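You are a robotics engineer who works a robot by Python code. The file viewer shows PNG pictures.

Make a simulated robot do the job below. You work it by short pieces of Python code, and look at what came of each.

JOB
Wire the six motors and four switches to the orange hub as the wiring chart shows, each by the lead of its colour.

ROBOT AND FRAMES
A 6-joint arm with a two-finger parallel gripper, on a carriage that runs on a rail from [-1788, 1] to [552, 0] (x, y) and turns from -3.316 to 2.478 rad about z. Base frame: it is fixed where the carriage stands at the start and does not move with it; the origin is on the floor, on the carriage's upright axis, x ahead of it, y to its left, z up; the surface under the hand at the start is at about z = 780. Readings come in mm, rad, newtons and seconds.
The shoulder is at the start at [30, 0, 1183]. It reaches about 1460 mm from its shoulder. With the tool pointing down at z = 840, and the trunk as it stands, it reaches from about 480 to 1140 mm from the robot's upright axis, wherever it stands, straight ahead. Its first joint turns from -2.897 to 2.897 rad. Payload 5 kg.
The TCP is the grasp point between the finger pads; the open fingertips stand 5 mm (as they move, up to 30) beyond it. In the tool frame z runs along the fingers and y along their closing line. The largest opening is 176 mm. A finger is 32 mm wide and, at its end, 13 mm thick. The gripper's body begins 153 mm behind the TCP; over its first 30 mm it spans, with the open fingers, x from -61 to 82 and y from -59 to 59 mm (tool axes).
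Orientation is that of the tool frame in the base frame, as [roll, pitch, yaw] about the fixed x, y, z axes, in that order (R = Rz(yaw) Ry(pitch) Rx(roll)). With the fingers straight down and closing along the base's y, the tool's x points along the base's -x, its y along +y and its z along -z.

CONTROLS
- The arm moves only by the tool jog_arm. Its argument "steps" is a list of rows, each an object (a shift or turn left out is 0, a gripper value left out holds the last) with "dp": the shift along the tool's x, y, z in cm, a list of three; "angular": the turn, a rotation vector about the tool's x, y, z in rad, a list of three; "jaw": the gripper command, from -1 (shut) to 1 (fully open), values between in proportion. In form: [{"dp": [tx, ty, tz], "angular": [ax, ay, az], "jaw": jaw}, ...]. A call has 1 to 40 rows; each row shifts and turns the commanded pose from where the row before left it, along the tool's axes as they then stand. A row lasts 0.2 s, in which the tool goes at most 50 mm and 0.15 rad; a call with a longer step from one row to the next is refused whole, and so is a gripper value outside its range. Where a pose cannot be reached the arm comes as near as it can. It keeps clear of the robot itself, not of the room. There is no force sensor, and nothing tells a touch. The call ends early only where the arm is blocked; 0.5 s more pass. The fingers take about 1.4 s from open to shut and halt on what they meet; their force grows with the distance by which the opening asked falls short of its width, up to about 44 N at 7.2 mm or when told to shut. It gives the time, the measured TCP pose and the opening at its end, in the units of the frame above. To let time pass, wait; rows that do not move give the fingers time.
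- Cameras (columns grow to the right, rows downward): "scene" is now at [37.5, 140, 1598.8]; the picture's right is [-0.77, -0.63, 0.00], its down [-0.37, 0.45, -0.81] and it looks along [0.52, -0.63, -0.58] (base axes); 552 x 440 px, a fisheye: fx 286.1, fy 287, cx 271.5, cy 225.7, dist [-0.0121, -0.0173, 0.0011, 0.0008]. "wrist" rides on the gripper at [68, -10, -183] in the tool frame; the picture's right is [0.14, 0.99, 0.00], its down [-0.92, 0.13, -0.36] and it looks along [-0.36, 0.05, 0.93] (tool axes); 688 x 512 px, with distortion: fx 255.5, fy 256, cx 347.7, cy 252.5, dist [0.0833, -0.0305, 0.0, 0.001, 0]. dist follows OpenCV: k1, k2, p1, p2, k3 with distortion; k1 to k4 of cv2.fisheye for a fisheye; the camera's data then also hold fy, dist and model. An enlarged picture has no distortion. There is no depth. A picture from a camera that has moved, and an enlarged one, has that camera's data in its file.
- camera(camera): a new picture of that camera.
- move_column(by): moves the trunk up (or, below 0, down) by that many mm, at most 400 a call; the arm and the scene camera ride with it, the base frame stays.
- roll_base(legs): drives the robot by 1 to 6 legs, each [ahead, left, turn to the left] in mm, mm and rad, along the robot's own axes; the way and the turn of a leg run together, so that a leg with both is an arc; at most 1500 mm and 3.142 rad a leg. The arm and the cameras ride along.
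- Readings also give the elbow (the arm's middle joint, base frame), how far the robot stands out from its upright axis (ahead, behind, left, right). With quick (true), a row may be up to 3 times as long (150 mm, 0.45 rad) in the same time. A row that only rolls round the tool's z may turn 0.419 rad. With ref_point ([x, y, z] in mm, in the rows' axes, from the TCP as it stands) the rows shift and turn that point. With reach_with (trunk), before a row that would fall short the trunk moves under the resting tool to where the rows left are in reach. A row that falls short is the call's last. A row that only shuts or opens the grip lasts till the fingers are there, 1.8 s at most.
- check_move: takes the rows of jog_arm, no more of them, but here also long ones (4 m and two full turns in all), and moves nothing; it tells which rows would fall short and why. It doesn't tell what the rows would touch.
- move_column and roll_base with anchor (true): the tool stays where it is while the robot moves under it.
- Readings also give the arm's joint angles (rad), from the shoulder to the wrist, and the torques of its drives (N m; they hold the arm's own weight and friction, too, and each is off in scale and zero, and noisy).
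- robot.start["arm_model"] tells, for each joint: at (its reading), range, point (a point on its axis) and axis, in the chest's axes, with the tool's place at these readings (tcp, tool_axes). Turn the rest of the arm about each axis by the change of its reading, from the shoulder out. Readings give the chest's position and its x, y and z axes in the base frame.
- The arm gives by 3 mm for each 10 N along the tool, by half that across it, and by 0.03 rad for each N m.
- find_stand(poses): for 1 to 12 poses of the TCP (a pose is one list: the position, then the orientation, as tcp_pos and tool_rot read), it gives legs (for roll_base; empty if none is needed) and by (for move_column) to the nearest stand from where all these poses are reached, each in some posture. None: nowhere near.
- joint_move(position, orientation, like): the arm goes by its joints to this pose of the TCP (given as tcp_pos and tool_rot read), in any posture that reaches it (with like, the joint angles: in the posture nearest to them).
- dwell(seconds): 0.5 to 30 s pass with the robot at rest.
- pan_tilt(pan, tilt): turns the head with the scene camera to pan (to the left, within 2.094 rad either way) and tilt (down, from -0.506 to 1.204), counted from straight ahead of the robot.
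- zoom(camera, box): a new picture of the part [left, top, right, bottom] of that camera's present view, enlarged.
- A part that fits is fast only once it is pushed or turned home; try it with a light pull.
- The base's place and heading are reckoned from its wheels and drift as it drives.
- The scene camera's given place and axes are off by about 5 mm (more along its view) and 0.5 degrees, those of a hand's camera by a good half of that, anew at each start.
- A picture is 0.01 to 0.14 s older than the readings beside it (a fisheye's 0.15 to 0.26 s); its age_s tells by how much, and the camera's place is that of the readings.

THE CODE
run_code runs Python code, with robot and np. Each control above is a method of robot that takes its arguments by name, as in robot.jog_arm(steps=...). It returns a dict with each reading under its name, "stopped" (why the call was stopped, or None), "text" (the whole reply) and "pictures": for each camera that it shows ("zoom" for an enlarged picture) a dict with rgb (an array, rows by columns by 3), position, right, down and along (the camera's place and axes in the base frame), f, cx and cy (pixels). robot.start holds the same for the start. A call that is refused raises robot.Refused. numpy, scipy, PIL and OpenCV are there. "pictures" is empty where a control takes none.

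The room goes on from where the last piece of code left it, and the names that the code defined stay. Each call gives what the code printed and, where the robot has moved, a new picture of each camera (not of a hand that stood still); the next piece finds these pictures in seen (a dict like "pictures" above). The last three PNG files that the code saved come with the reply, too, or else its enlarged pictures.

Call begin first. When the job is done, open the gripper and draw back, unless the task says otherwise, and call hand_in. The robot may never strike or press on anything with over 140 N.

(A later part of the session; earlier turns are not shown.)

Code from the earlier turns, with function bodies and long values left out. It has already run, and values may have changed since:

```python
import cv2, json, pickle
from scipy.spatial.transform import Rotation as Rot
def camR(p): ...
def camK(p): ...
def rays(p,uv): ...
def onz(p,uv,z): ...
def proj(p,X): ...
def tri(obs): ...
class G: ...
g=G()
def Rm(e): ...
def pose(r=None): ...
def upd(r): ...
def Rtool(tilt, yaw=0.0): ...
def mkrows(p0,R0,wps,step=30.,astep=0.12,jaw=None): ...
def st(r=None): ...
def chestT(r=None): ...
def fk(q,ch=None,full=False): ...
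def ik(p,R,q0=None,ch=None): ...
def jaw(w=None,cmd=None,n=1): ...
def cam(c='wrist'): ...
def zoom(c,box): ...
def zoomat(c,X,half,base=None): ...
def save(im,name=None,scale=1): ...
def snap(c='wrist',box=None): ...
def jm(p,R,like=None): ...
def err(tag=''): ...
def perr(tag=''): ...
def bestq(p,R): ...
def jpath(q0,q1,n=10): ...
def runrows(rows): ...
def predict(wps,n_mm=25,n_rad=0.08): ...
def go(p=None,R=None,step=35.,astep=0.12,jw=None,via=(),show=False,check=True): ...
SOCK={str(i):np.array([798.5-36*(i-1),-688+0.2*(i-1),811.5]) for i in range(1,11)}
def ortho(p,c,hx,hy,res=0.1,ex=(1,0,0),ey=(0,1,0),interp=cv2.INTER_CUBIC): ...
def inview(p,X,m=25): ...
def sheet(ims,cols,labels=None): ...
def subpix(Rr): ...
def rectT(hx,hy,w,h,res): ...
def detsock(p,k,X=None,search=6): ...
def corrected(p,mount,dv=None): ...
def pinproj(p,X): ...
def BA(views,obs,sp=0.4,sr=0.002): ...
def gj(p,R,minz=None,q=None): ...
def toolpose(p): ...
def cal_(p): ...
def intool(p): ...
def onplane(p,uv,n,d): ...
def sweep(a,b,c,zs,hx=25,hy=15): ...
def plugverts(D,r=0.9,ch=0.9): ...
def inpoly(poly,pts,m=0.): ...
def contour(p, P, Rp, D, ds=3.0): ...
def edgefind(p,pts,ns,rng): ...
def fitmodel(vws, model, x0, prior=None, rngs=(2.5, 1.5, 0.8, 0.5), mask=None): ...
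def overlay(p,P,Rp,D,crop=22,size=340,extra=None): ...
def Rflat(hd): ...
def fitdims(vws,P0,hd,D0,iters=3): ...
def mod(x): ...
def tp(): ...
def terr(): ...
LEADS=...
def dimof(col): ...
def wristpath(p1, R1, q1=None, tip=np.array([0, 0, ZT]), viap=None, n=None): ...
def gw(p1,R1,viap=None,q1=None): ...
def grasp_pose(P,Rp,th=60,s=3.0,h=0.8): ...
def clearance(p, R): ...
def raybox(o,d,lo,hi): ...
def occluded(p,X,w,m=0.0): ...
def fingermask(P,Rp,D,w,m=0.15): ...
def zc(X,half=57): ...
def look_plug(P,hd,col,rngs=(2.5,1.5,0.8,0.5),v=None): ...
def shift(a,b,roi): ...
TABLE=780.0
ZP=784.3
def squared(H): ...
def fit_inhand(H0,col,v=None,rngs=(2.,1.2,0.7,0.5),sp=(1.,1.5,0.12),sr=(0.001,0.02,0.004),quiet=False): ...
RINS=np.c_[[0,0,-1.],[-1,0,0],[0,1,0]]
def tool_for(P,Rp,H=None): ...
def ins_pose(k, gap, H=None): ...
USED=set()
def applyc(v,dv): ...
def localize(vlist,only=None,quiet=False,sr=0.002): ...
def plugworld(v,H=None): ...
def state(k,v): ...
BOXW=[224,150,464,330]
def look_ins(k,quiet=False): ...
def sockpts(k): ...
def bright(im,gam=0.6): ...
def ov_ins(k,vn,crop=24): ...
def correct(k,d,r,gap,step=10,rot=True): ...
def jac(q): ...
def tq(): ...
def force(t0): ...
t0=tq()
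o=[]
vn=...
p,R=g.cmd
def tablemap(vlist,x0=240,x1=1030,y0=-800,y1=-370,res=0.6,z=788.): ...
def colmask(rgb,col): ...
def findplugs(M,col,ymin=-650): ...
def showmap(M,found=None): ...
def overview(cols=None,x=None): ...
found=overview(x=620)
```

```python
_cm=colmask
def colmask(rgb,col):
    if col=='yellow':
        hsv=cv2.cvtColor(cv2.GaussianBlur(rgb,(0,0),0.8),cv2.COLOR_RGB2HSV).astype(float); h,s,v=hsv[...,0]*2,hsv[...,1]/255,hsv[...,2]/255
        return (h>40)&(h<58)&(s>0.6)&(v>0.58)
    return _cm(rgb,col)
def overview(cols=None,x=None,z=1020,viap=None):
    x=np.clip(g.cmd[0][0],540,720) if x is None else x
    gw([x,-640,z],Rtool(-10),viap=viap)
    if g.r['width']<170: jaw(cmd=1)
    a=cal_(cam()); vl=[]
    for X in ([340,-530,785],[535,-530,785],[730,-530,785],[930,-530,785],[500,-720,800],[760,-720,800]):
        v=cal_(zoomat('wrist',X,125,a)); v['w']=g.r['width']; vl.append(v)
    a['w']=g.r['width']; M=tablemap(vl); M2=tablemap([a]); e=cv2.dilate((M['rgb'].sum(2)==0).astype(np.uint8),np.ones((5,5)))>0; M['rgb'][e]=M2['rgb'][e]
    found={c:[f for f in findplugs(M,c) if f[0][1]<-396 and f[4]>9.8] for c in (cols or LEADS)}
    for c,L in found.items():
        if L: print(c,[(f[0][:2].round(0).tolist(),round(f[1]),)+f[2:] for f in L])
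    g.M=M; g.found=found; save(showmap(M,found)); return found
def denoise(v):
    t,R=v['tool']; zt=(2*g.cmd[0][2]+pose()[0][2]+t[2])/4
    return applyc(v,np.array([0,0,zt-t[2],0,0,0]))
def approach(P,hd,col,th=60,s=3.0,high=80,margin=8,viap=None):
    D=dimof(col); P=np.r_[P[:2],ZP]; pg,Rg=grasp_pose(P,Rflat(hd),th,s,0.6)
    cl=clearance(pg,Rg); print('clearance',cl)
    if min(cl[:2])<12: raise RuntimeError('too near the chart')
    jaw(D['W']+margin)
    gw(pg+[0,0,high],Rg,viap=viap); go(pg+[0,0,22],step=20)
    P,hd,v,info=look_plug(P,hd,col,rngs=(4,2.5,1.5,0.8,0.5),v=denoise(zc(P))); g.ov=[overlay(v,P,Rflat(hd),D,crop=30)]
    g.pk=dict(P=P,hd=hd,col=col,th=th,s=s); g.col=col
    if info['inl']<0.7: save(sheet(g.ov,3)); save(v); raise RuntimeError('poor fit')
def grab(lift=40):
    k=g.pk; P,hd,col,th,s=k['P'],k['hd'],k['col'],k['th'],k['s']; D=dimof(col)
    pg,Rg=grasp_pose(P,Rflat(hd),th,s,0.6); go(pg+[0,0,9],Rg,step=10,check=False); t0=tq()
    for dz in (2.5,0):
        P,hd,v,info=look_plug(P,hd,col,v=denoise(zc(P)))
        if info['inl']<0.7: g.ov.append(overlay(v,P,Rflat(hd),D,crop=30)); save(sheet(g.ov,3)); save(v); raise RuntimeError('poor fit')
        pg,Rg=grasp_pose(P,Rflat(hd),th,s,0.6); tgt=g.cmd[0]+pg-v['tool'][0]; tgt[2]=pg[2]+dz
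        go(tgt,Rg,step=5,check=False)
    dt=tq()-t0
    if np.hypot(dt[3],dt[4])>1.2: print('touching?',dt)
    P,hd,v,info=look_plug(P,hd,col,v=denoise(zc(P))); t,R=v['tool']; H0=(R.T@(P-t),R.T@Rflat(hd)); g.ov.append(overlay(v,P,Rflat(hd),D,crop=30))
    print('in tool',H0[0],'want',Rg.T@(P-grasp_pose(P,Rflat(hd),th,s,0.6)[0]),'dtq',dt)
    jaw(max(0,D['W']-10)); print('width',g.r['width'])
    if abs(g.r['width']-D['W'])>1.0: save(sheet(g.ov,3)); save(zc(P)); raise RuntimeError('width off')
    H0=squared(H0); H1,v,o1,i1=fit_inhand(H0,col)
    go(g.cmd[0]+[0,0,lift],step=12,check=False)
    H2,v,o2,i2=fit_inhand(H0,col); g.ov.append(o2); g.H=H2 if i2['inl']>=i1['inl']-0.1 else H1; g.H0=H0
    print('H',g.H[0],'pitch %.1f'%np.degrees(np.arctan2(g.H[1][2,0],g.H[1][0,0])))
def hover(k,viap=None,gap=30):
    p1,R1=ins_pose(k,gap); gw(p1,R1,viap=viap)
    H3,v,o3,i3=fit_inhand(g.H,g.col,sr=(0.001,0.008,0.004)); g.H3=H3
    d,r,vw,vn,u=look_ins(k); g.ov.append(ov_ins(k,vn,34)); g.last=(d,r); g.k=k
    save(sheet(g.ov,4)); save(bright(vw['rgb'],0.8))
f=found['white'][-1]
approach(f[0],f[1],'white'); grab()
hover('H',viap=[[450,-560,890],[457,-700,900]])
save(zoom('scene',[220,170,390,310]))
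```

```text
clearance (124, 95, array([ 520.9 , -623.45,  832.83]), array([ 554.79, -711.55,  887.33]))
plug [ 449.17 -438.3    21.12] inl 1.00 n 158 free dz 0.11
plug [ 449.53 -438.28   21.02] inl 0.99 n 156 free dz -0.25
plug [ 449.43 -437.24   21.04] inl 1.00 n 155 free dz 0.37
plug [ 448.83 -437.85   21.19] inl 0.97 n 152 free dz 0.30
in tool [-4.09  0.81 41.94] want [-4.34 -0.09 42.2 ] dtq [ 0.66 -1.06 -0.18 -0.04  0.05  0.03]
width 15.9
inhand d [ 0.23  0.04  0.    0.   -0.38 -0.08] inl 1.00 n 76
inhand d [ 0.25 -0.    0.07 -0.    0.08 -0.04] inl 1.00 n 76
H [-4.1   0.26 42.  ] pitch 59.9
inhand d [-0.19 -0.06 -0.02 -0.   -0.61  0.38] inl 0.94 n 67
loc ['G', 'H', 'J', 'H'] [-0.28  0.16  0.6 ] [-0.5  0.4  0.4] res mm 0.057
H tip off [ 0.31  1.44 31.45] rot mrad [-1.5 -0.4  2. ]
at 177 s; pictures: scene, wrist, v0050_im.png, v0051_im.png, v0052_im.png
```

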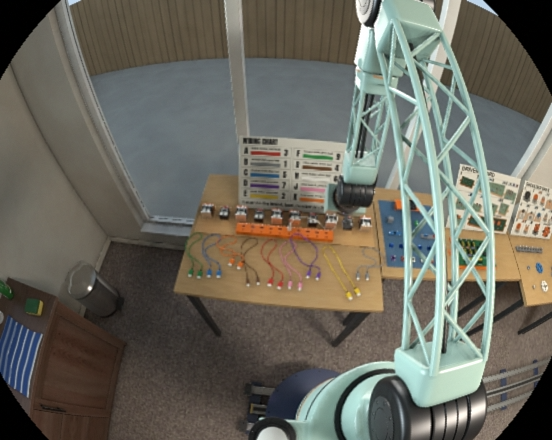

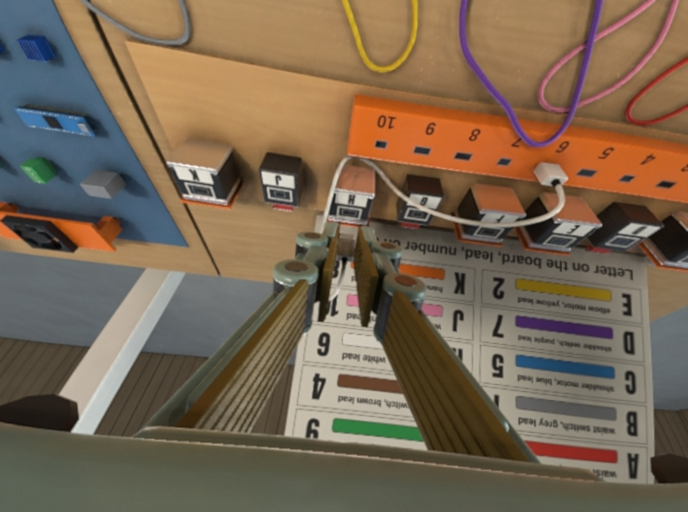

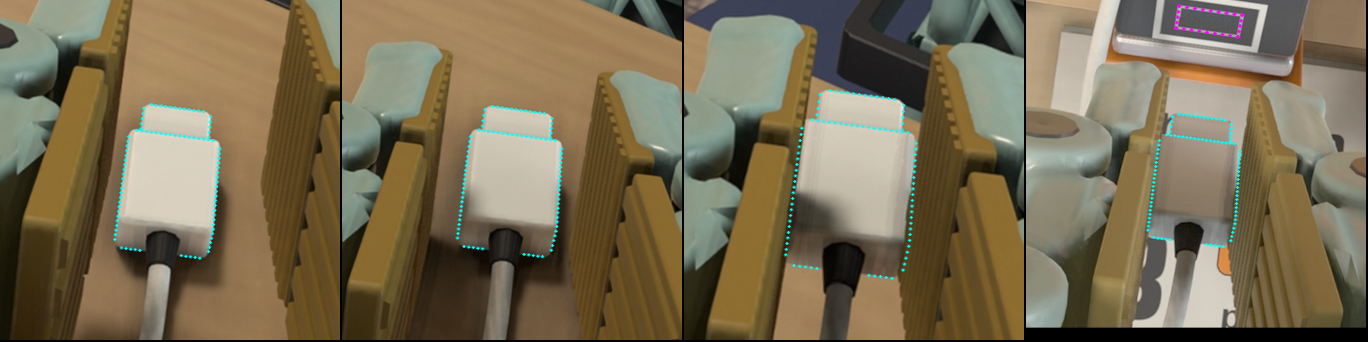

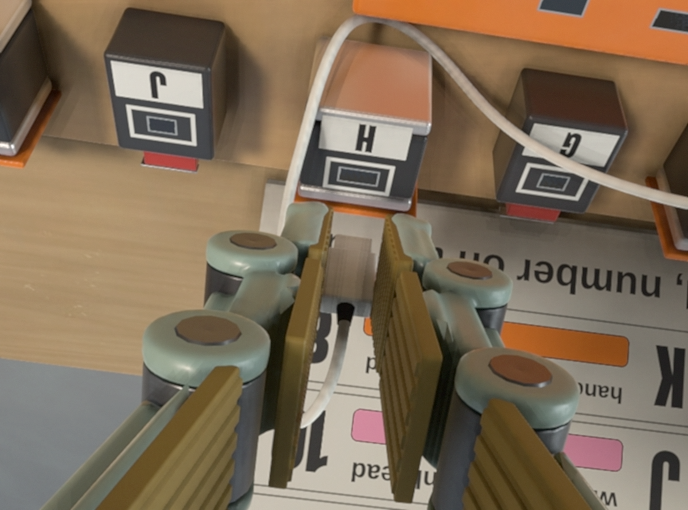

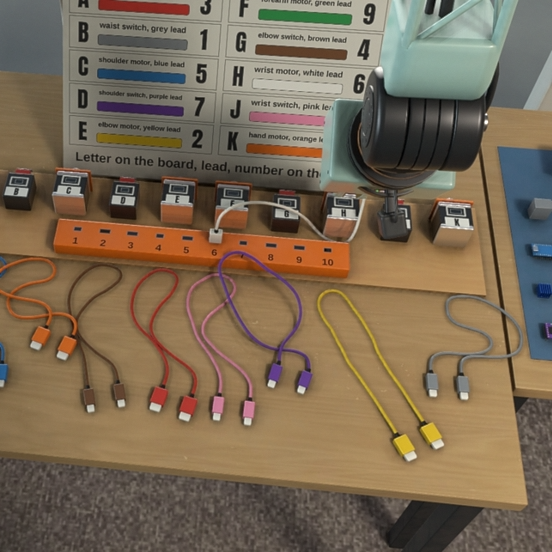

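```python
def aim(k=None):
    k=k or g.k; d,r=g.last; g.ov=[]
    correct(k,d,r,10)
    d,r,vw,vn,u=look_ins(k)
    correct(k,d,r,2.5,rot=False)
    d,r,vw,vn,u=look_ins(k); g.ov.append(ov_ins(k,vn))
    for it in range(3):
        if np.hypot(d[0],d[1])<0.35 or not u: break
        correct(k,d,r,2.0,rot=False); d,r,vw,vn,u=look_ins(k)
    g.last=(d,r); g.vn=vn; g.u=u
def push(k=None,fmax=19):
    k=k or g.k; d,r=g.last
    correct(k,d,r,1.0,rot=False); t0=tq(); g.t0=t0; g.z0=g.cmd[0][2]-1.0; hist=[]
    for c in [-2,-5,-8,-11,-13.5,-15.5,-17.5,-19.5,-21]:
        p=g.cmd[0].copy(); p[2]=g.z0+c; runrows(mkrows(g.cmd[0],g.cmd[1],[(p,g.cmd[1])],2)); g.cmd=(p,g.cmd[1])
        d,r,vw,vn,u=look_ins(k,quiet=True); F=force(t0); hist.append((c,d[2],F[2])); print(c,d.round(2),'F',F.round(1),u)
        if c in(-5,-11): g.ov.append(ov_ins(k,vn))
        if c==-8 and d[2]>-1.5: print('not entering'); break
        if F[2]>fmax or (d[2]<-7.7 and c<=-17.5): break
    g.ov.append(ov_ins(k,vn)); g.depth=d[2]; g.vn=vn
    return d[2]
def release(k=None,pull=1.5,margin=6):
    k=k or g.k; p=g.cmd[0].copy(); p[2]=g.z0-8.3+pull; go(p,step=3,check=False)
    d,r,vw,vn,u=look_ins(k,quiet=True); print('pull',d.round(2),'F',force(g.t0).round(1)); g.ov.append(ov_ins(k,vn))
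    p[2]=g.z0-14.5; runrows(mkrows(g.cmd[0],g.cmd[1],[(p,g.cmd[1])],3)); g.cmd=(p.copy(),g.cmd[1])
    p[2]=g.z0-10.5; go(p,step=3,check=False)
    jaw(dimof(g.col)['W']+margin); USED.add(k)
    p,R=g.cmd; go(p-R[:,2]*14+[0,0,2],step=6,check=False)
    vw=cal_(zoom('wrist',BOXW)); vn=cal_(zoom('wrist',[288,185,402,270])); dv,u=localize([vw,vn],quiet=True)
    if dv is not None: vn=applyc(vn,dv)
    q=dict(vn); q['rgb']=bright(vn['rgb']); g.ov.append(overlay(q,SOCK[k],RINS,dict(dimof(g.col),Lt=1.3),crop=24))
    save(sheet(g.ov,3))
def retreat():
    p,R=g.cmd; go(p-R[:,2]*25+[0,25,0],step=10,check=False); go(g.cmd[0]+[0,25,50],step=20)
aim(); dep=push()
if dep<-7.6: release(); retreat(); overview(['yellow','purple'])
else: save(sheet(g.ov,3)); save(bright(g.vn['rgb']))
```

```text
loc ['9', 'J'] [ 0.14 -0.33  0.42] [-0.8 -0.1  0.1] res mm 0.001
H tip off [ 0.59 -0.65  9.3 ] rot mrad [2.2 1.8 0.5]
loc ['9', '10', 'J'] [-0.13 -0.23  0.45] [-0.8  1.2 -0.2] res mm 0.022
H tip off [ 0.55 -0.42  2.73] rot mrad [0.6 0.4 0.9]
loc ['9', '10', 'J'] [ 0.   -0.25  0.02] [-0.5  0.8  0.2] res mm 0.015
H tip off [-0.68  0.13  1.21] rot mrad [2.8 0.8 0.9]
loc ['9', '10', 'J'] [-0.04 -0.23 -0.43] [ 0.2  0.2 -0.1] res mm 0.012
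H tip off [0.61 0.59 2.41] rot mrad [3.  2.1 0.7]
loc ['9', '10', 'J'] [0.12 0.34 0.56] [-0.5  1.3  0.5] res mm 0.018
H tip off [-0.46 -0.73  1.19] rot mrad [3.1 0.9 1. ]
-2 [ 0.18  0.27 -1.29] F [0.6 1.  0.7] ['9', '10', 'J']
-5 [ 0.02  0.31 -2.49] F [-0.3 -0.2  4. ] ['9', '10', 'J']
-8 [ 0.02  0.29 -3.9 ] F [-0.6  0.2  7.4] ['9', '10', 'J']
-11 [ 0.06  0.24 -6.74] F [-0.7 -1.1  6. ] ['9', '10', 'J']
-13.5 [ 0.08  0.19 -8.65] F [-0.3  0.7  8.3] ['9', '10', 'J']
-15.5 [ 0.08  0.18 -8.68] F [-0.8  1.2 14.2] ['9', '10', 'J']
-17.5 [ 0.07  0.21 -8.72] F [ 1.8  4.3 19.6] ['9', '10', 'J']
pull [ 0.09  0.   -8.74] F [ 1.9 -0.2 -5.6]
purple [([503.0, -503.0], -18, 67, 19.5, 11.8), ([538.0, -506.0], -16, 68, 19.0, 11.3)]
at 198 s; pictures: scene, wrist, v0053_im.png, v0054_im.png
```

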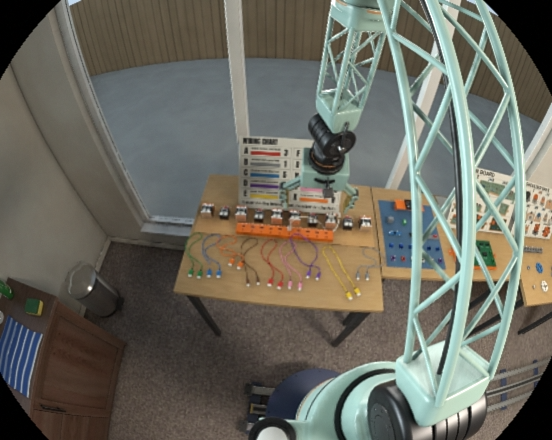

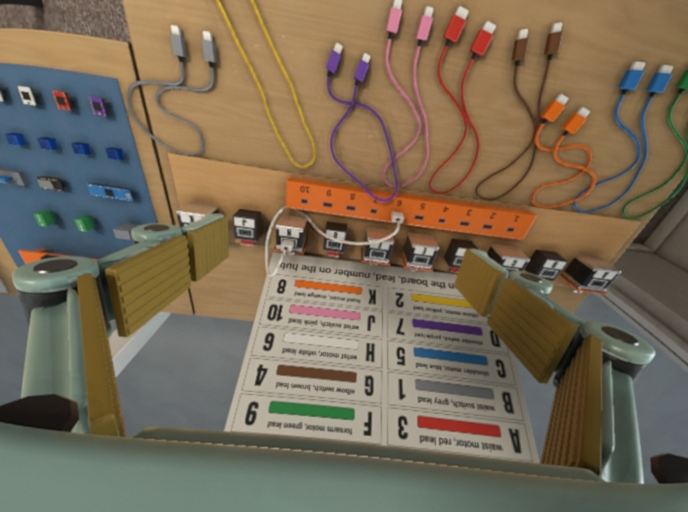

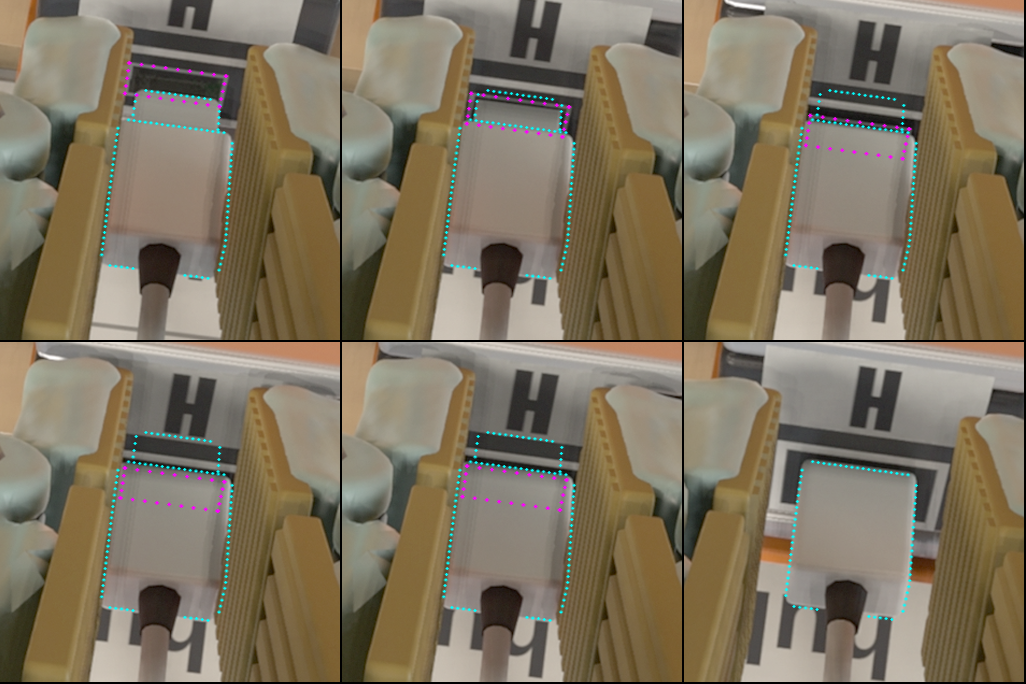

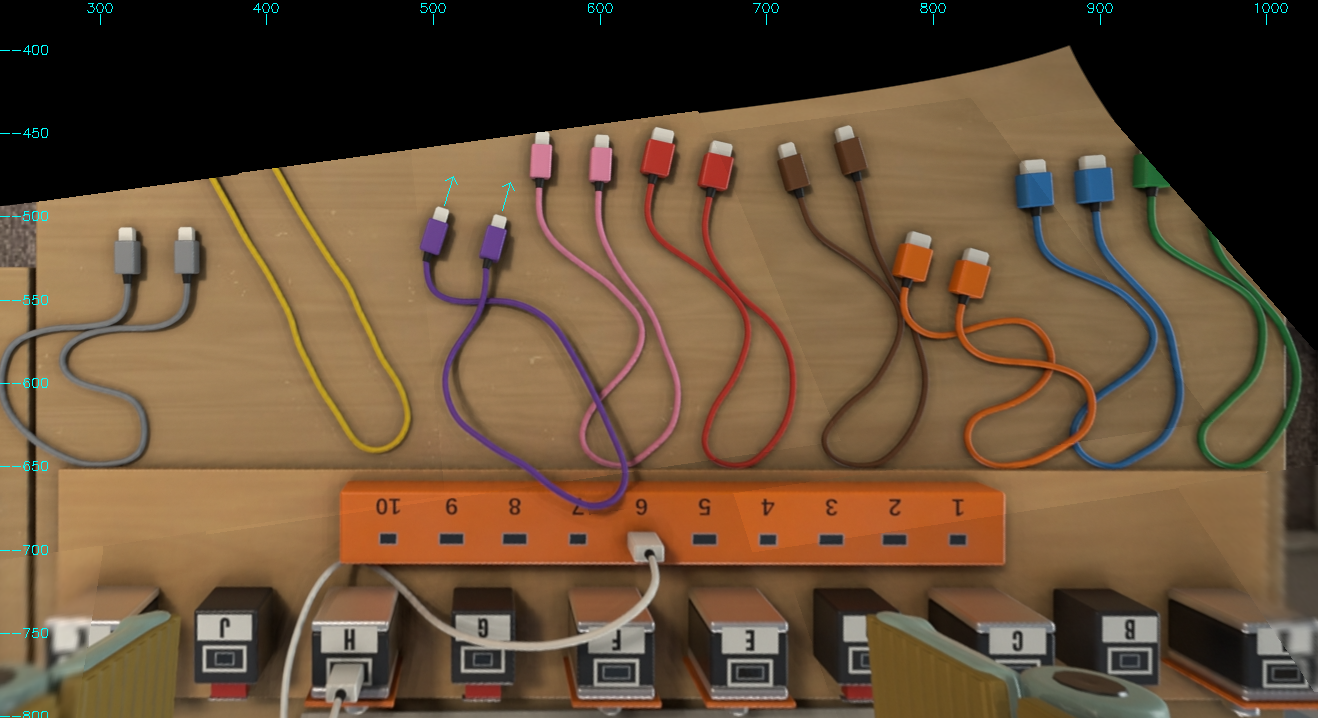

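```python
def obstacles():
    B=[('hub',[450,-700,780],[824,-657,809.5])]
    for k in 'ABCDEFGHJK': B.append((k,SOCK[k]+[-21,-22,-60],SOCK[k]+[21,28,1]))
    for k in USED: B.append(('plug'+k,SOCK[k]+[-8,-5,0],SOCK[k]+[8,5,27]))
    return B
def handpts(w):
    P=[[x,y,z] for x in np.linspace(-61,61,9) for y in np.linspace(-62,62,13) for z in np.linspace(-262,-153,10) if abs(x)>60 or abs(y)>61 or z>-154]
    P+=[[x,sg*y,z] for x in(-17,17) for sg in(-1,1) for z in np.linspace(-153,-5,16) for y in(w/2,w/2+15,max(w/2+30,-z*0.36))]
    P+=[[48*np.cos(t),48*np.sin(t),z] for t in np.linspace(0,6.28,16) for z in(-265,-285)]
    P+=[[65*np.cos(t),y,-333+65*np.sin(t)] for t in np.linspace(0,6.28,16) for y in(-40,0,40)]
    P+=[[x,y,z] for x in(70,92) for y in(-28,8) for z in(-215,-178)]
    return np.array(P,float)
def clearance(p,R,w=24):
    X=handpts(w)@R.T+p; best=(999,'')
    for n,lo,hi in obstacles():
        d=np.linalg.norm(np.maximum(0,np.maximum(np.array(lo)-X,X-np.array(hi))),axis=1).min()
        if d<best[0]: best=(d,n)
    nch=np.array([0,270,130.]);nch/=np.linalg.norm(nch); dch=(X-[0,-820,780.])@nch
    out=np.hypot(np.maximum(0,np.maximum(418-X[:,0],X[:,0]-845)),np.maximum(0,X[:,2]-1055))
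    dc=np.hypot(np.maximum(dch,0),out).min()
    return round(dc),round(best[0]),best[1]
def place(P2,hd2,viaz=None,via=None,margin=8,up=60):
    P2=np.r_[P2[:2],ZP+0.6]; p1,R1=tool_for(P2,Rflat(hd2)); cur=g.cmd[0]
    zt=max(cur[2],p1[2]+25)
    gw(np.r_[p1[:2],p1[2]+25],R1,viap=via); go(p1,step=8,check=False)
    jaw(dimof(g.col)['W']+margin); go(p1+[0,0,6],step=6,check=False)
    v=zc(P2); g.ov.append(overlay(v,P2-[0,0,0.6],Rflat(hd2),dimof(g.col),crop=30))
    go(p1+[0,0,up],step=20,check=False)
def aim(k=None):
    k=k or g.k; d,r=g.last; g.ov=[]
    correct(k,d,r,10)
    d,r,vw,vn,u=look_ins(k)
    correct(k,np.r_[0.5*d[:2],d[2]],r,2.5,rot=False)
    d,r,vw,vn,u=look_ins(k); g.ov.append(ov_ins(k,vn))
    if np.hypot(d[0],d[1])>0.9 and u:
        correct(k,np.r_[0.6*d[:2],d[2]],r,2.5,rot=False); d,r,vw,vn,u=look_ins(k)
    g.last=(np.r_[0.4*d[:2],d[2]],r); g.vn=vn; g.u=u
_ov=overview
def overview(cols=None,x=None,z=1030,viap=None):
    x=np.clip(g.cmd[0][0],540,720) if x is None else x
    gw([x,-612,z],Rtool(1),viap=viap)
    if g.r['width']<170: jaw(cmd=1)
    a=cal_(cam()); vl=[]
    for X in ([340,-530,785],[535,-530,785],[730,-530,785],[930,-530,785],[500,-720,800],[760,-720,800]):
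        v=cal_(zoomat('wrist',X,125,a)); v['w']=g.r['width']; vl.append(v)
    a['w']=g.r['width']; M=tablemap(vl); M2=tablemap([a]); e=cv2.dilate((M['rgb'].sum(2)==0).astype(np.uint8),np.ones((5,5)))>0; M['rgb'][e]=M2['rgb'][e]
    found={c:[f for f in findplugs(M,c) if f[0][1]<-396 and f[4]>9.8] for c in (cols or LEADS)}
    for c,L in found.items():
        if L: print(c,[(f[0][:2].round(0).tolist(),round(f[1]),)+f[2:] for f in L])
    g.M=M; g.found=found; save(showmap(M,found)); return found
for P_,h_ in [([538,-506],-17),([538,-412],0),([500,-412],0),([564,-457],0),([600,-460],0),([636,-455],-13),([713,-464],17),([747,-455],18)]:
    print(P_,h_,clearance(*grasp_pose(np.r_[P_,ZP],Rflat(h_),60,3,0.6)))
approach(np.array([538,-506,ZP]),-17,'purple',th=25,s=0); grab(lift=25)
place([530,-414],0)
save(sheet(g.ov,4)); save(zoom('scene',[220,190,390,320]))
```

```text
[538, -506] -17 (17, 7, 'plugH')
[538, -412] 0 (97, 35, 'plug6')
[500, -412] 0 (97, 44, 'hub')
[564, -457] 0 (56, 11, 'plug6')
[600, -460] 0 (53, 10, 'plug6')
[636, -455] -13 (59, 10, 'plug6')
[713, -464] 17 (54, 23, 'hub')
[747, -455] 18 (64, 23, 'hub')
clearance (212, 97, 'hub')
plug [ 536.26 -506.2   -14.87] inl 0.93 n 117 free dz 1.01
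plug [ 537.72 -505.63  -15.08] inl 0.85 n 117 free dz 3.60
plug [ 538.57 -505.62  -15.12] inl 0.75 n 118 free dz 4.93
plug [ 537.55 -505.75  -15.57] inl 0.81 n 118 free dz 4.43
in tool [ 4.1  -0.15 34.2 ] want [ 3.67  0.14 34.44] dtq [ 0.33 -1.58 -0.03 -0.04  0.15  0.04]
width 12.1
inhand d [-0.12  0.83 -0.03  0.01 22.    0.27] inl 1.00 n 61
inhand d [-0.08  0.82  0.02 -0.01 22.47  0.2 ] inl 1.00 n 61
H [ 3.31 -0.07 33.98] pitch 37.9
at 214 s; pictures: scene, wrist, v0055_im.png, v0056_im.png
```

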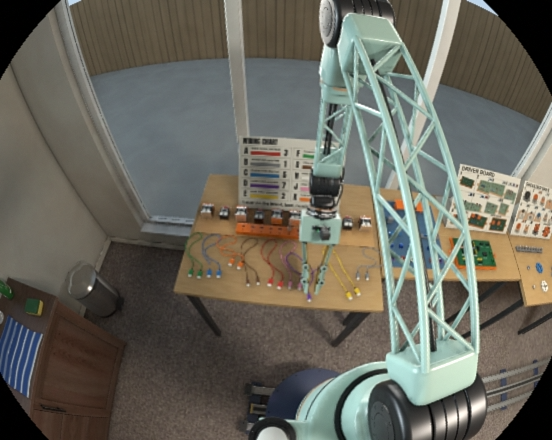

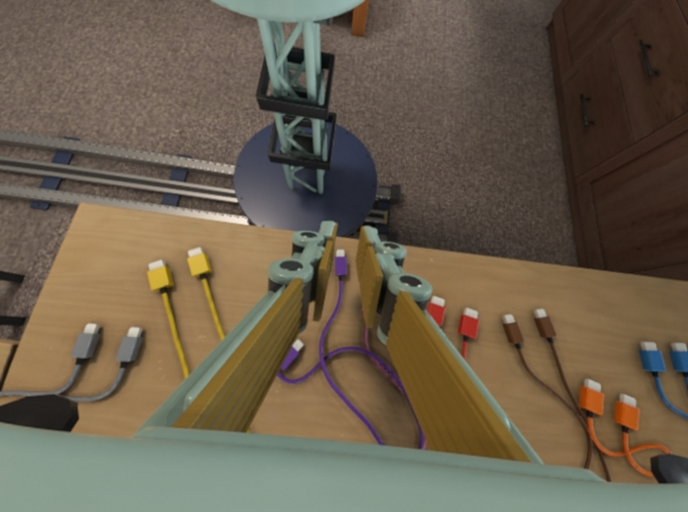

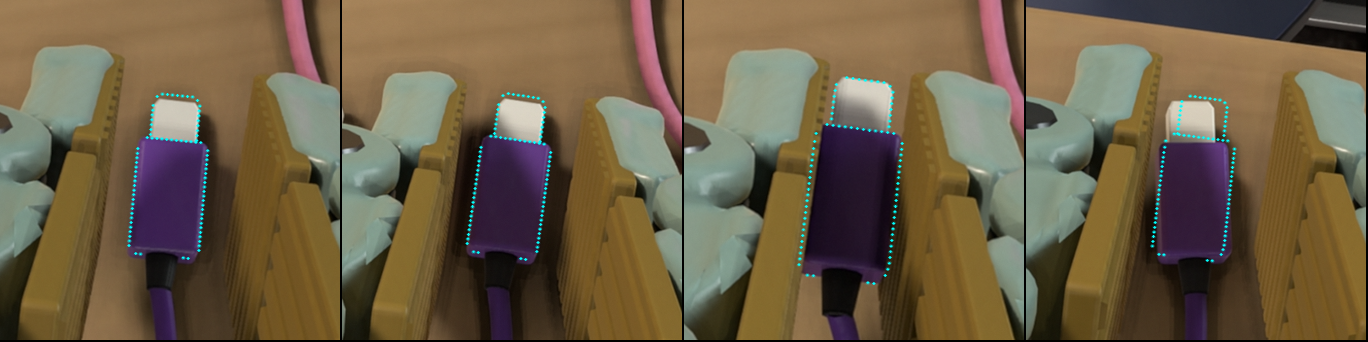

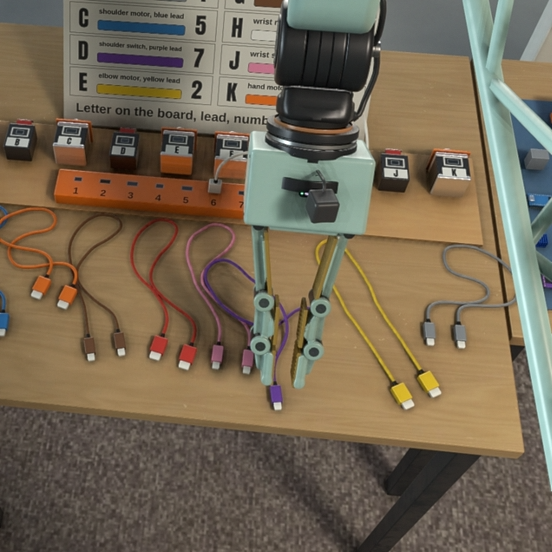

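```python
def flatpose(x,y,hd,pit,dz=0):
    f=np.radians(pit); Rp=Rflat(hd)@Rot.from_euler('y',f).as_matrix()
    z=TABLE+0.05+max(4.25*np.cos(f),4.25*np.cos(f)-20*np.sin(f),8.15*np.sin(f)+1.5*np.cos(f))
    return np.array([x,y,z+dz]),Rp
def look_plug(P,hd,col,rngs=(2.5,1.5,0.8,0.5),v=None,pit=0.):
    D=dimof(col); v=v or zc(P-Rflat(hd)[:,0]*5)
    def mod(x): return flatpose(*x)+(D,)
    x0=np.r_[P[:2],hd,pit,0]; mk=fingermask(P,Rflat(hd),D,g.r['width'],0.6)
    x,info=fitmodel([v],mod,x0,prior=lambda x:(x-x0)/np.array([5,5,10,0.01,0.01]),rngs=rngs,mask=mk)
    if info['inl']<0.93:
        for p0 in (0,8):
            x1=x.copy();x1[3]=p0
            x2,i2=fitmodel([v],mod,x1,prior=lambda y:(y-x1)/np.array([5,5,10,6,0.01]),rngs=(1.8,1.0,0.5),mask=mk)
            if i2['inl']>info['inl']+0.04: x,info=x2,i2
    print('plug',x[:4],'inl %.2f n %d'%(info['inl'],info['n']))
    P,Rp,_=mod(x); info['Rp']=Rp; info['pit']=x[3]
    return P,x[2],v,info
def approach(P,hd,col,th=60,s=3.0,high=80,margin=8,viap=None,minclear=12):
    D=dimof(col); P=np.r_[P[:2],ZP]; pg,Rg=grasp_pose(P,Rflat(hd),th,s,0.6)
    cl=clearance(pg,Rg); print('clearance',cl)
    if min(cl[:2])<minclear: raise RuntimeError('too near')
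    jaw(D['W']+margin)
    gw(pg+[0,0,high],Rg,viap=viap); go(pg+[0,0,22],step=20)
    P,hd,v,info=look_plug(P,hd,col,rngs=(4,2.5,1.5,0.8,0.5),v=denoise(zc(P))); g.ov=[overlay(v,P,info['Rp'],D,crop=30)]
    g.pk=dict(P=P,hd=hd,col=col,th=th,s=s,pit=info['pit']); g.col=col
    if info['inl']<0.7: save(sheet(g.ov,3)); save(v); raise RuntimeError('poor fit')
def grab(lift=40):
    k=g.pk; P,hd,col,th,s,pit=k['P'],k['hd'],k['col'],k['th'],k['s'],k['pit']; D=dimof(col)
    def gp(): return grasp_pose(np.r_[P[:2],ZP],Rflat(hd),th,s,0.6)
    pg,Rg=gp(); go(pg+[0,0,9],Rg,step=10,check=False); t0=tq()
    for dz,gain in ((2.5,1.),(0,0.6)):
        P,hd,v,info=look_plug(P,hd,col,v=denoise(zc(P)),pit=pit); pit=info['pit']
        if info['inl']<0.7: g.ov.append(overlay(v,P,info['Rp'],D,crop=30)); save(sheet(g.ov,3)); save(v); raise RuntimeError('poor fit')
        pg,Rg=gp(); tgt=g.cmd[0]+gain*(pg-v['tool'][0]); tgt[2]=pg[2]+dz
        go(tgt,Rg,step=5,check=False)
    dt=tq()-t0
    if abs(dt[4])>0.9: print('touching?',dt)
    P,hd,v,info=look_plug(P,hd,col,v=denoise(zc(P)),pit=pit); t,R=v['tool']; H0=(R.T@(P-t),R.T@info['Rp']); g.ov.append(overlay(v,P,info['Rp'],D,crop=30))
    print('in tool',H0[0],'want',Rg.T@(P-gp()[0]),'dtq',dt)
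    jaw(max(0,D['W']-10)); print('width',g.r['width'])
    if abs(g.r['width']-D['W'])>1.0: save(sheet(g.ov,3)); save(zc(P)); raise RuntimeError('width off')
    H0=squared(H0); H1,v,o1,i1=fit_inhand(H0,col)
    go(g.cmd[0]+[0,0,lift],step=12,check=False)
    H2,v,o2,i2=fit_inhand(H0,col); g.ov.append(o2); g.H=H2 if i2['inl']>=i1['inl']-0.1 else H1; g.H0=H0
    print('H',g.H[0],'pitch %.1f'%np.degrees(np.arctan2(g.H[1][2,0],g.H[1][0,0])))
approach(np.array([529,-415,ZP]),3,'purple'); grab()
hover('7',viap=[[540,-520,880],[570,-640,885]])
save(zoom('scene',[220,180,390,320]))
```

```text
clearance (93, 34, 'plug6')
plug [ 528.36 -415.53    8.14   -3.13] inl 0.93 n 137
plug [ 527.74 -415.69    8.48   -3.13] inl 0.76 n 133
plug [ 528.86 -414.5     8.65   -3.13] inl 0.79 n 133
plug [ 528.6  -415.91    8.34   -3.13] inl 0.77 n 133
in tool [-3.31 -0.22 41.5 ] want [-3.4   0.19 41.65] dtq [ 1.08 -0.52  0.18 -0.36  0.26 -0.12]
width 12.2
inhand d [ 0.02  0.07 -0.01 -0.02 -0.17  0.2 ] inl 0.96 n 53
inhand d [ 0.11  0.04  0.01 -0.01  0.11  2.18] inl 1.00 n 53
H [-3.35  0.11 41.49] pitch 56.8
inhand d [ 0.06  0.03 -0.02 -0.   -0.3   0.02] inl 0.98 n 47
loc ['5', '7', '8', '9', '10', '7', '8'] [0.46 0.04 0.64] [-0.5  1.   1.7] res mm 0.063
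7 tip off [-0.13  0.77 30.64] rot mrad [-1.8  1.   0.2]
at 229 s; pictures: scene, wrist, v0057_im.png, v0058_im.png, v0059_im.png
```

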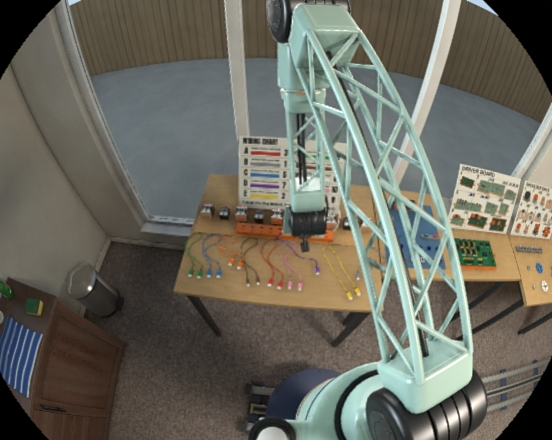

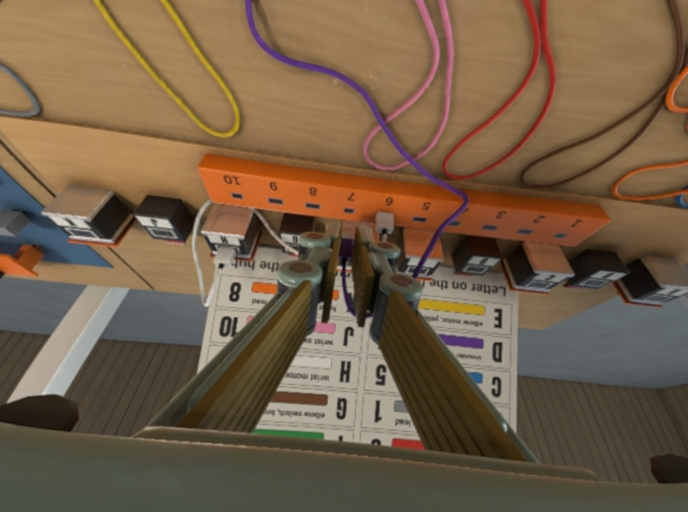

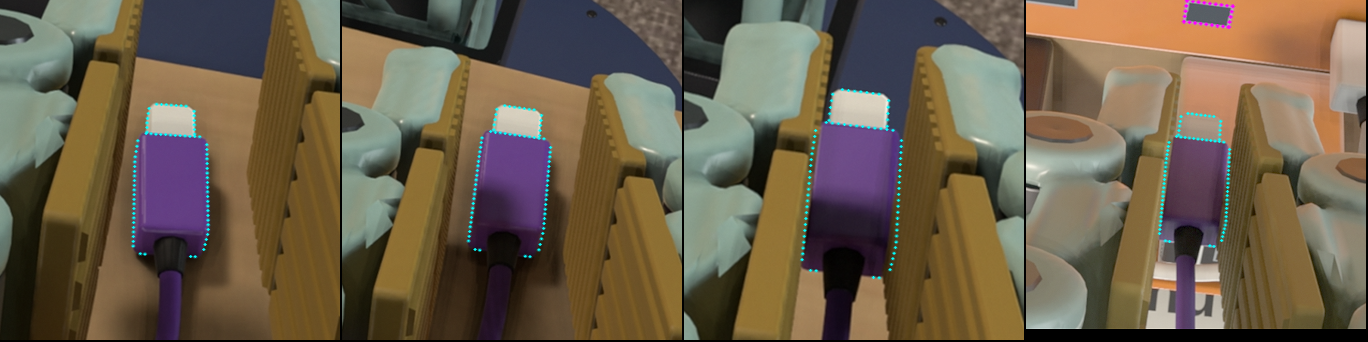

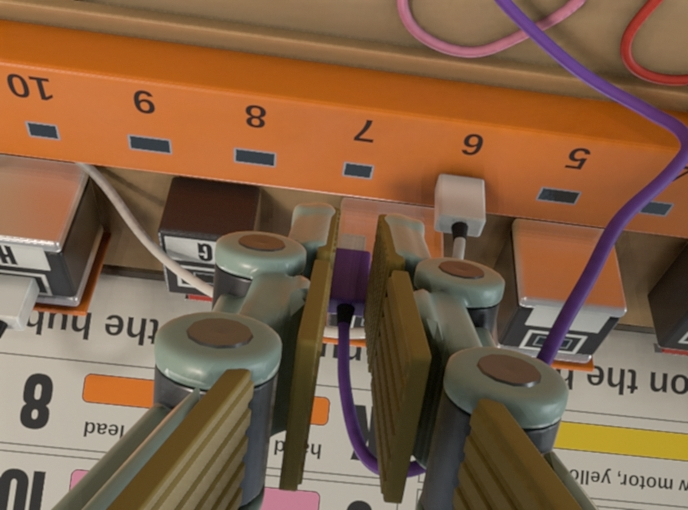

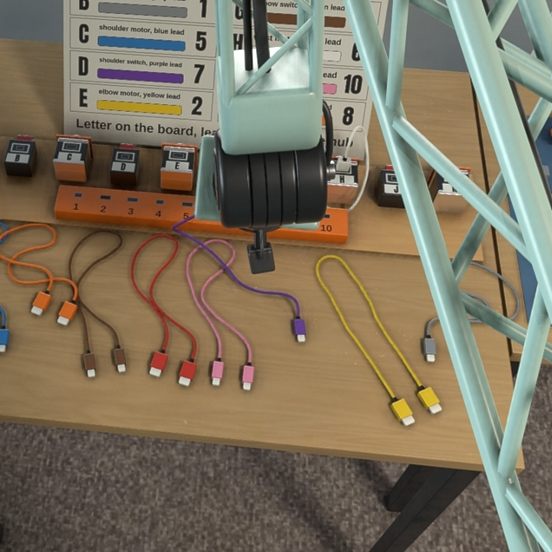

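```python
def setpitch(pd):
    tip=g.H[0]+g.H[1][:,0]*8.15; t=np.radians(pd); a=np.array([np.cos(t),0,np.sin(t)]); w=g.H[1][:,1]; w=w-a*(w@a); w/=np.linalg.norm(w)
    g.H=(tip-a*8.15,np.c_[a,w,np.cross(a,w)])
g.H=(g.H[0],squared(g.H)[1]); setpitch(58.5)
d,r,vw,vn,u=look_ins('7'); g.last=(d,r)
def finish(cols=None,x=None):
    aim(); dep=push()
    if dep<-7.6: release(); retreat(); return overview(cols,x)
    else: save(sheet(g.ov,3)); save(bright(g.vn['rgb']))
finish()
```

```text
loc ['5', '7', '8', '9', '10', '7', '8'] [0.46 0.04 0.64] [-0.5  1.   1.8] res mm 0.063
7 tip off [ 0.05  0.77 30.64] rot mrad [-31.7 -20.9  -0.2]
loc ['5', '8', '9', '8'] [-0.4  0.1 -0.5] [ 0.6 -0.6 -0.1] res mm 0.047
7 tip off [0.21 0.57 9.09] rot mrad [ 4.3 -0.1 -1.2]
loc ['5', '9'] [-0.08  0.91  0.64] [0.1 0.7 0.6] res mm 0.005
7 tip off [ 0.59 -0.31  3.16] rot mrad [ 3.1 -1.6 -0.5]
-2 [ 0.58 -0.46 -1.45] F [-0.1  0.6  2.4] ['5', '9']
-5 [ 0.39 -0.45 -3.07] F [ 0.2 -2.2  7.3] ['5', '9']
-8 [ 0.25 -0.43 -4.46] F [-0.3 -0.4 10. ] ['5', '9']
-11 [ 0.24 -0.28 -7.26] F [-1.8 -0.7  8.6] ['5', '9']
-13.5 [ 0.34 -0.29 -8.51] F [-1.1  0.2 13.8] ['5', '9']
-15.5 [ 0.32 -0.31 -8.66] F [-0.9  2.1 21.6] ['5', '9']
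pull [ 0.34 -0.12 -8.62] F [ 2.4  0.2 -0.9]
red [([637.0, -455.0], -13, 58, 19.3, 14.8), ([671.0, -463.0], -12, 58, 19.7, 15.3)]
grey [([317.0, -514.0], 0, 74, 21.0, 15.0), ([352.0, -514.0], 0, 75, 20.4, 15.0)]
blue [([896.0, -471.0], 5, 44, 20.5, 20.0), ([861.0, -474.0], 0, 51, 20.4, 19.2)]
purple [([505.0, -524.0], 9, 71, 19.4, 11.9)]
yellow [([384.0, -433.0], 28, 59, 19.5, 17.0), ([353.0, -451.0], 30, 59, 19.7, 17.3)]
green [([932.0, -462.0], 0, 41, 20.4, 20.4), ([967.0, -463.0], 0, 40, 21.0, 21.0)]
brown [([1009.0, -397.0], 90, -100, 22.8, 22.2), ([748.0, -454.0], 18, 59, 19.9, 13.9), ([714.0, -464.0], 16, 64, 20.0, 13.2)]
pink [([565.0, -456.0], -3, 73, 20.5, 11.7), ([601.0, -458.0], 0, 72, 20.4, 12.0)]
orange [([789.0, -518.0], -14, 53, 21.0, 18.9), ([823.0, -528.0], -14, 46, 21.0, 19.6)]
at 246 s; pictures: scene, wrist, v0060_im.png, v0061_im.png
```

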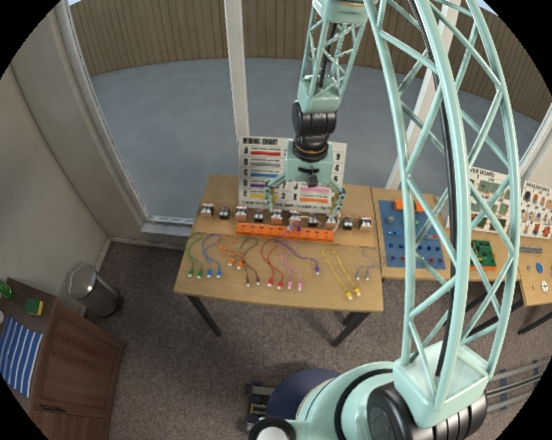

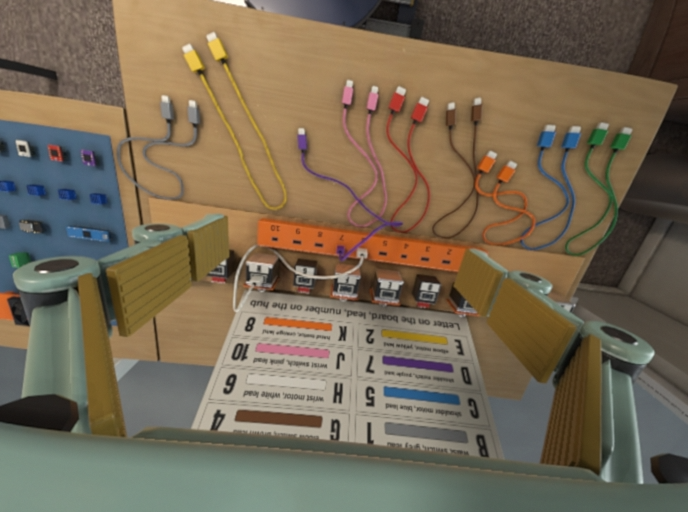

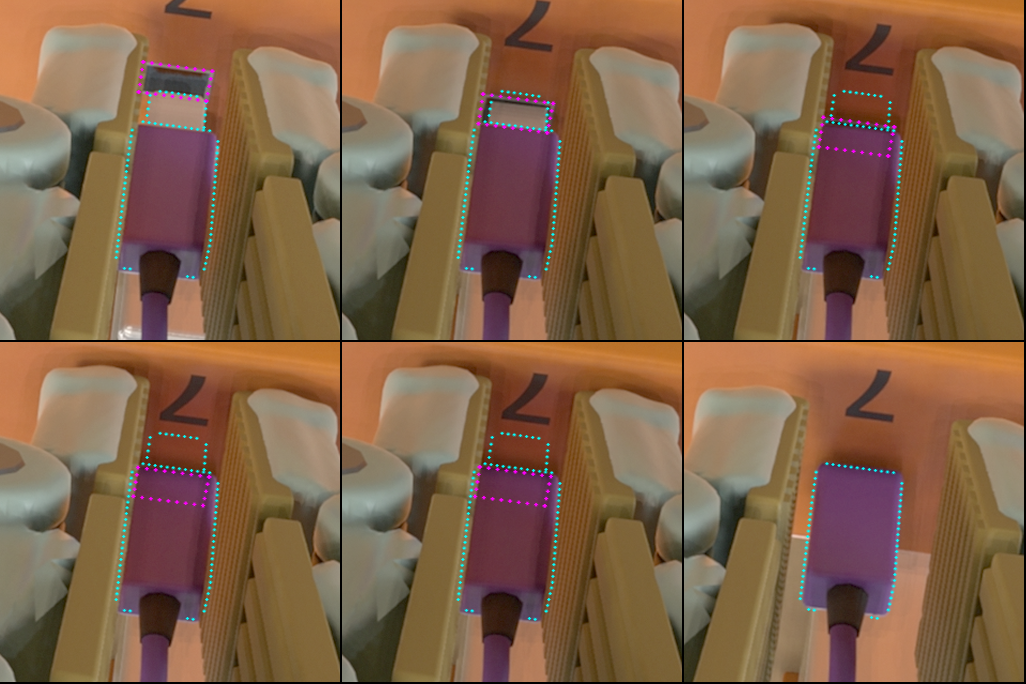

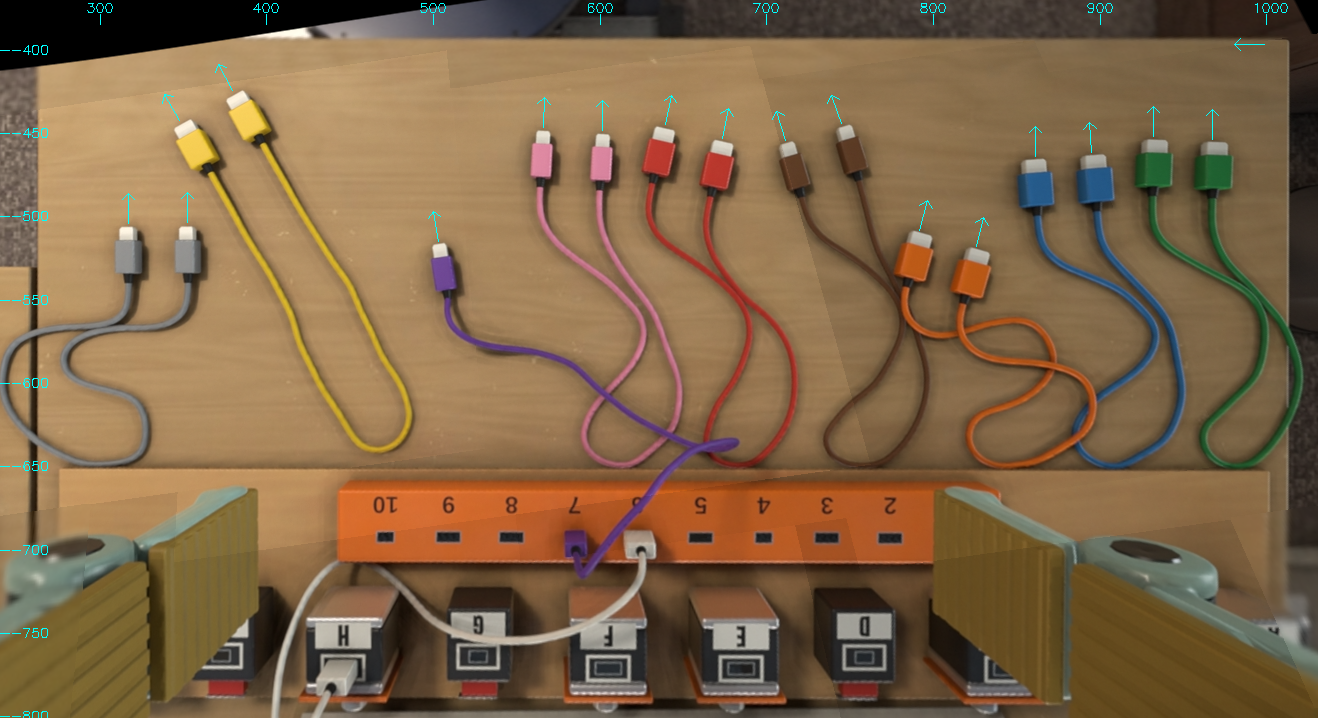

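```python
def bestspot(cands):
    for P_,h_ in cands: print(P_,h_,clearance(*grasp_pose(np.r_[P_,ZP],Rflat(h_),60,3,0.6)))
bestspot([([505,-420],0),([505,-420],-10),([490,-420],0)])
def lookat(P2,hd2,col):
    P,hd,v,info=look_plug(np.r_[P2[:2],ZP],hd2,col,rngs=(5,3,1.5,0.8,0.5),v=zc(np.r_[P2[:2],ZP])); g.ov.append(overlay(v,P,info['Rp'],dimof(col),crop=30)); return P,hd,info
def stage(P,hd,col,P2,hd2,via=None,lift=25,th=25):
    approach(np.r_[P[:2],ZP],hd,col,th=th,s=0); grab(lift=lift); place(P2,hd2,via=via,up=30)
    P,hd,info=lookat(P2,hd2,col); save(sheet(g.ov,5)); go(g.cmd[0]+[0,0,40],check=False)
    if info['inl']<0.7: raise RuntimeError('check staged plug')
    return P,hd
P,hd=stage([505,-524],9,'purple',[505,-420],-5)
approach(P,hd,'purple'); grab()
hover('D',viap=[[560,-520,890],[690,-620,905],[740,-720,895]])
save(zoom('scene',[200,180,370,320]))
```

```text
[505, -420] 0 (89, 31, 'plug7')
[505, -420] -10 (88, 36, 'hub')
[490, -420] 0 (89, 37, 'plug7')
clearance (199, 84, 'hub')
plug [ 504.44 -524.54    9.3     0.  ] inl 1.00 n 138
plug [ 502.5  -524.2     8.94    0.  ] inl 0.98 n 137
plug [ 502.1  -523.67    9.01    0.  ] inl 0.99 n 138
plug [ 503.35 -523.42    8.79    0.  ] inl 0.99 n 138
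in tool [ 3.8   0.13 35.12] want [ 3.67  0.07 34.44] dtq [-0.2   0.01  0.42  0.03  0.14  0.04]
width 12.1
inhand d [-0.04  0.07  0.01  0.01  0.94  0.14] inl 1.00 n 62
inhand d [-0.04  0.06  0.02  0.01  0.93  0.13] inl 0.92 n 62
H [ 3.73 -0.04 35.12] pitch 25.6
plug [ 500.84 -419.68    0.9     0.  ] inl 0.54 n 48
Traceback (most recent call last):
  File "code39", line 12, in <module>
    P,hd=stage([505,-524],9,'purple',[505,-420],-5)
         ~~~~~^^^^^^^^^^^^^^^^^^^^^^^^^^^^^^^^^^^^^
  File "code39", line 10, in stage
    if info['inl']<0.7: raise RuntimeError('check staged plug')
                        ^^^^^^^^^^^^^^^^^^^^^^^^^^^^^^^^^^^^^^^
RuntimeError: check staged plug
at 261 s; pictures: scene, wrist, v0062_im.png
```

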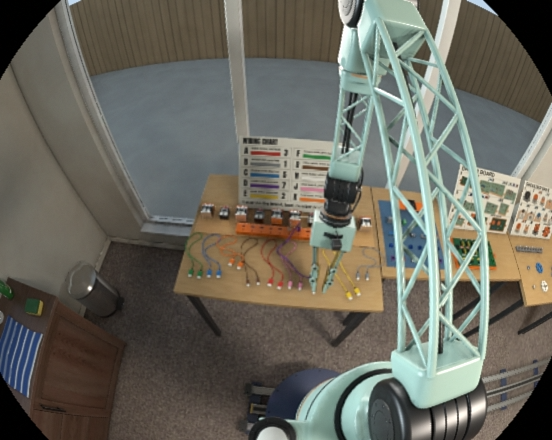

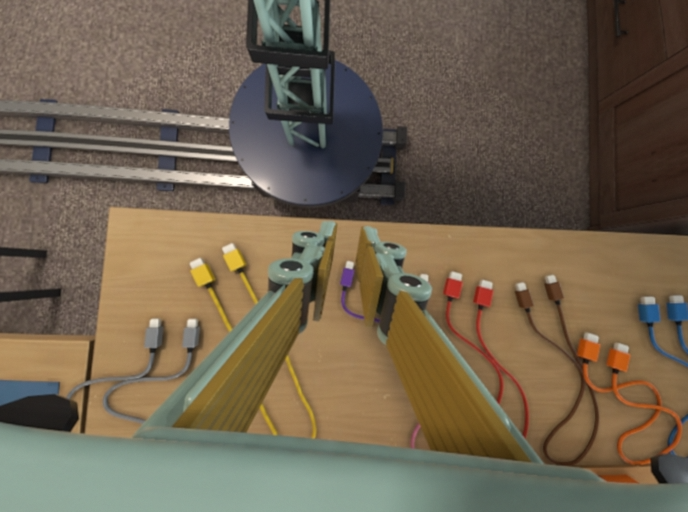

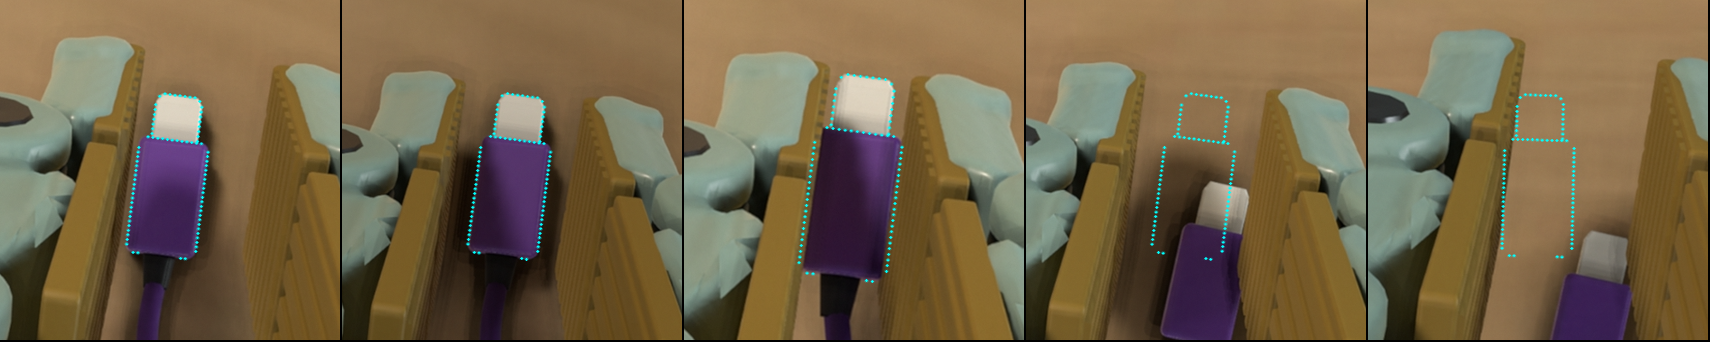

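```python
def relocate(P,col,R=60):
    v=zc(np.r_[P[:2],ZP],90); v['w']=g.r['width']
    M=tablemap([v],P[0]-R,P[0]+R,P[1]-R-15,P[1]+R-15,res=0.4,z=787.5); L=findplugs(M,col,ymin=-900)
    L=sorted(L,key=lambda f:np.linalg.norm(f[0][:2]-np.array(P[:2])))
    if not L: save(v); raise RuntimeError('not found')
    P,hd,v,info=look_plug(L[0][0],L[0][1],col,rngs=(3,2,1.2,0.8,0.5),v=zc(L[0][0])); g.ov.append(overlay(v,P,info['Rp'],dimof(col),crop=30))
    print('clearance',clearance(*grasp_pose(np.r_[P[:2],ZP],Rflat(hd),60,3,0.6)))
    return P,hd,info
g.ov=[]; jaw(50); P,hd,info=relocate([510,-440],'purple'); save(sheet(g.ov,1)); save(zoom('scene',[230,180,390,320]))
```

```text
plug [ 513.5  -447.06   -9.96    0.  ] inl 0.99 n 142
clearance (64, 24, 'hub')
at 262 s; pictures: scene, wrist, v0063_im.png, v0064_im.png
```

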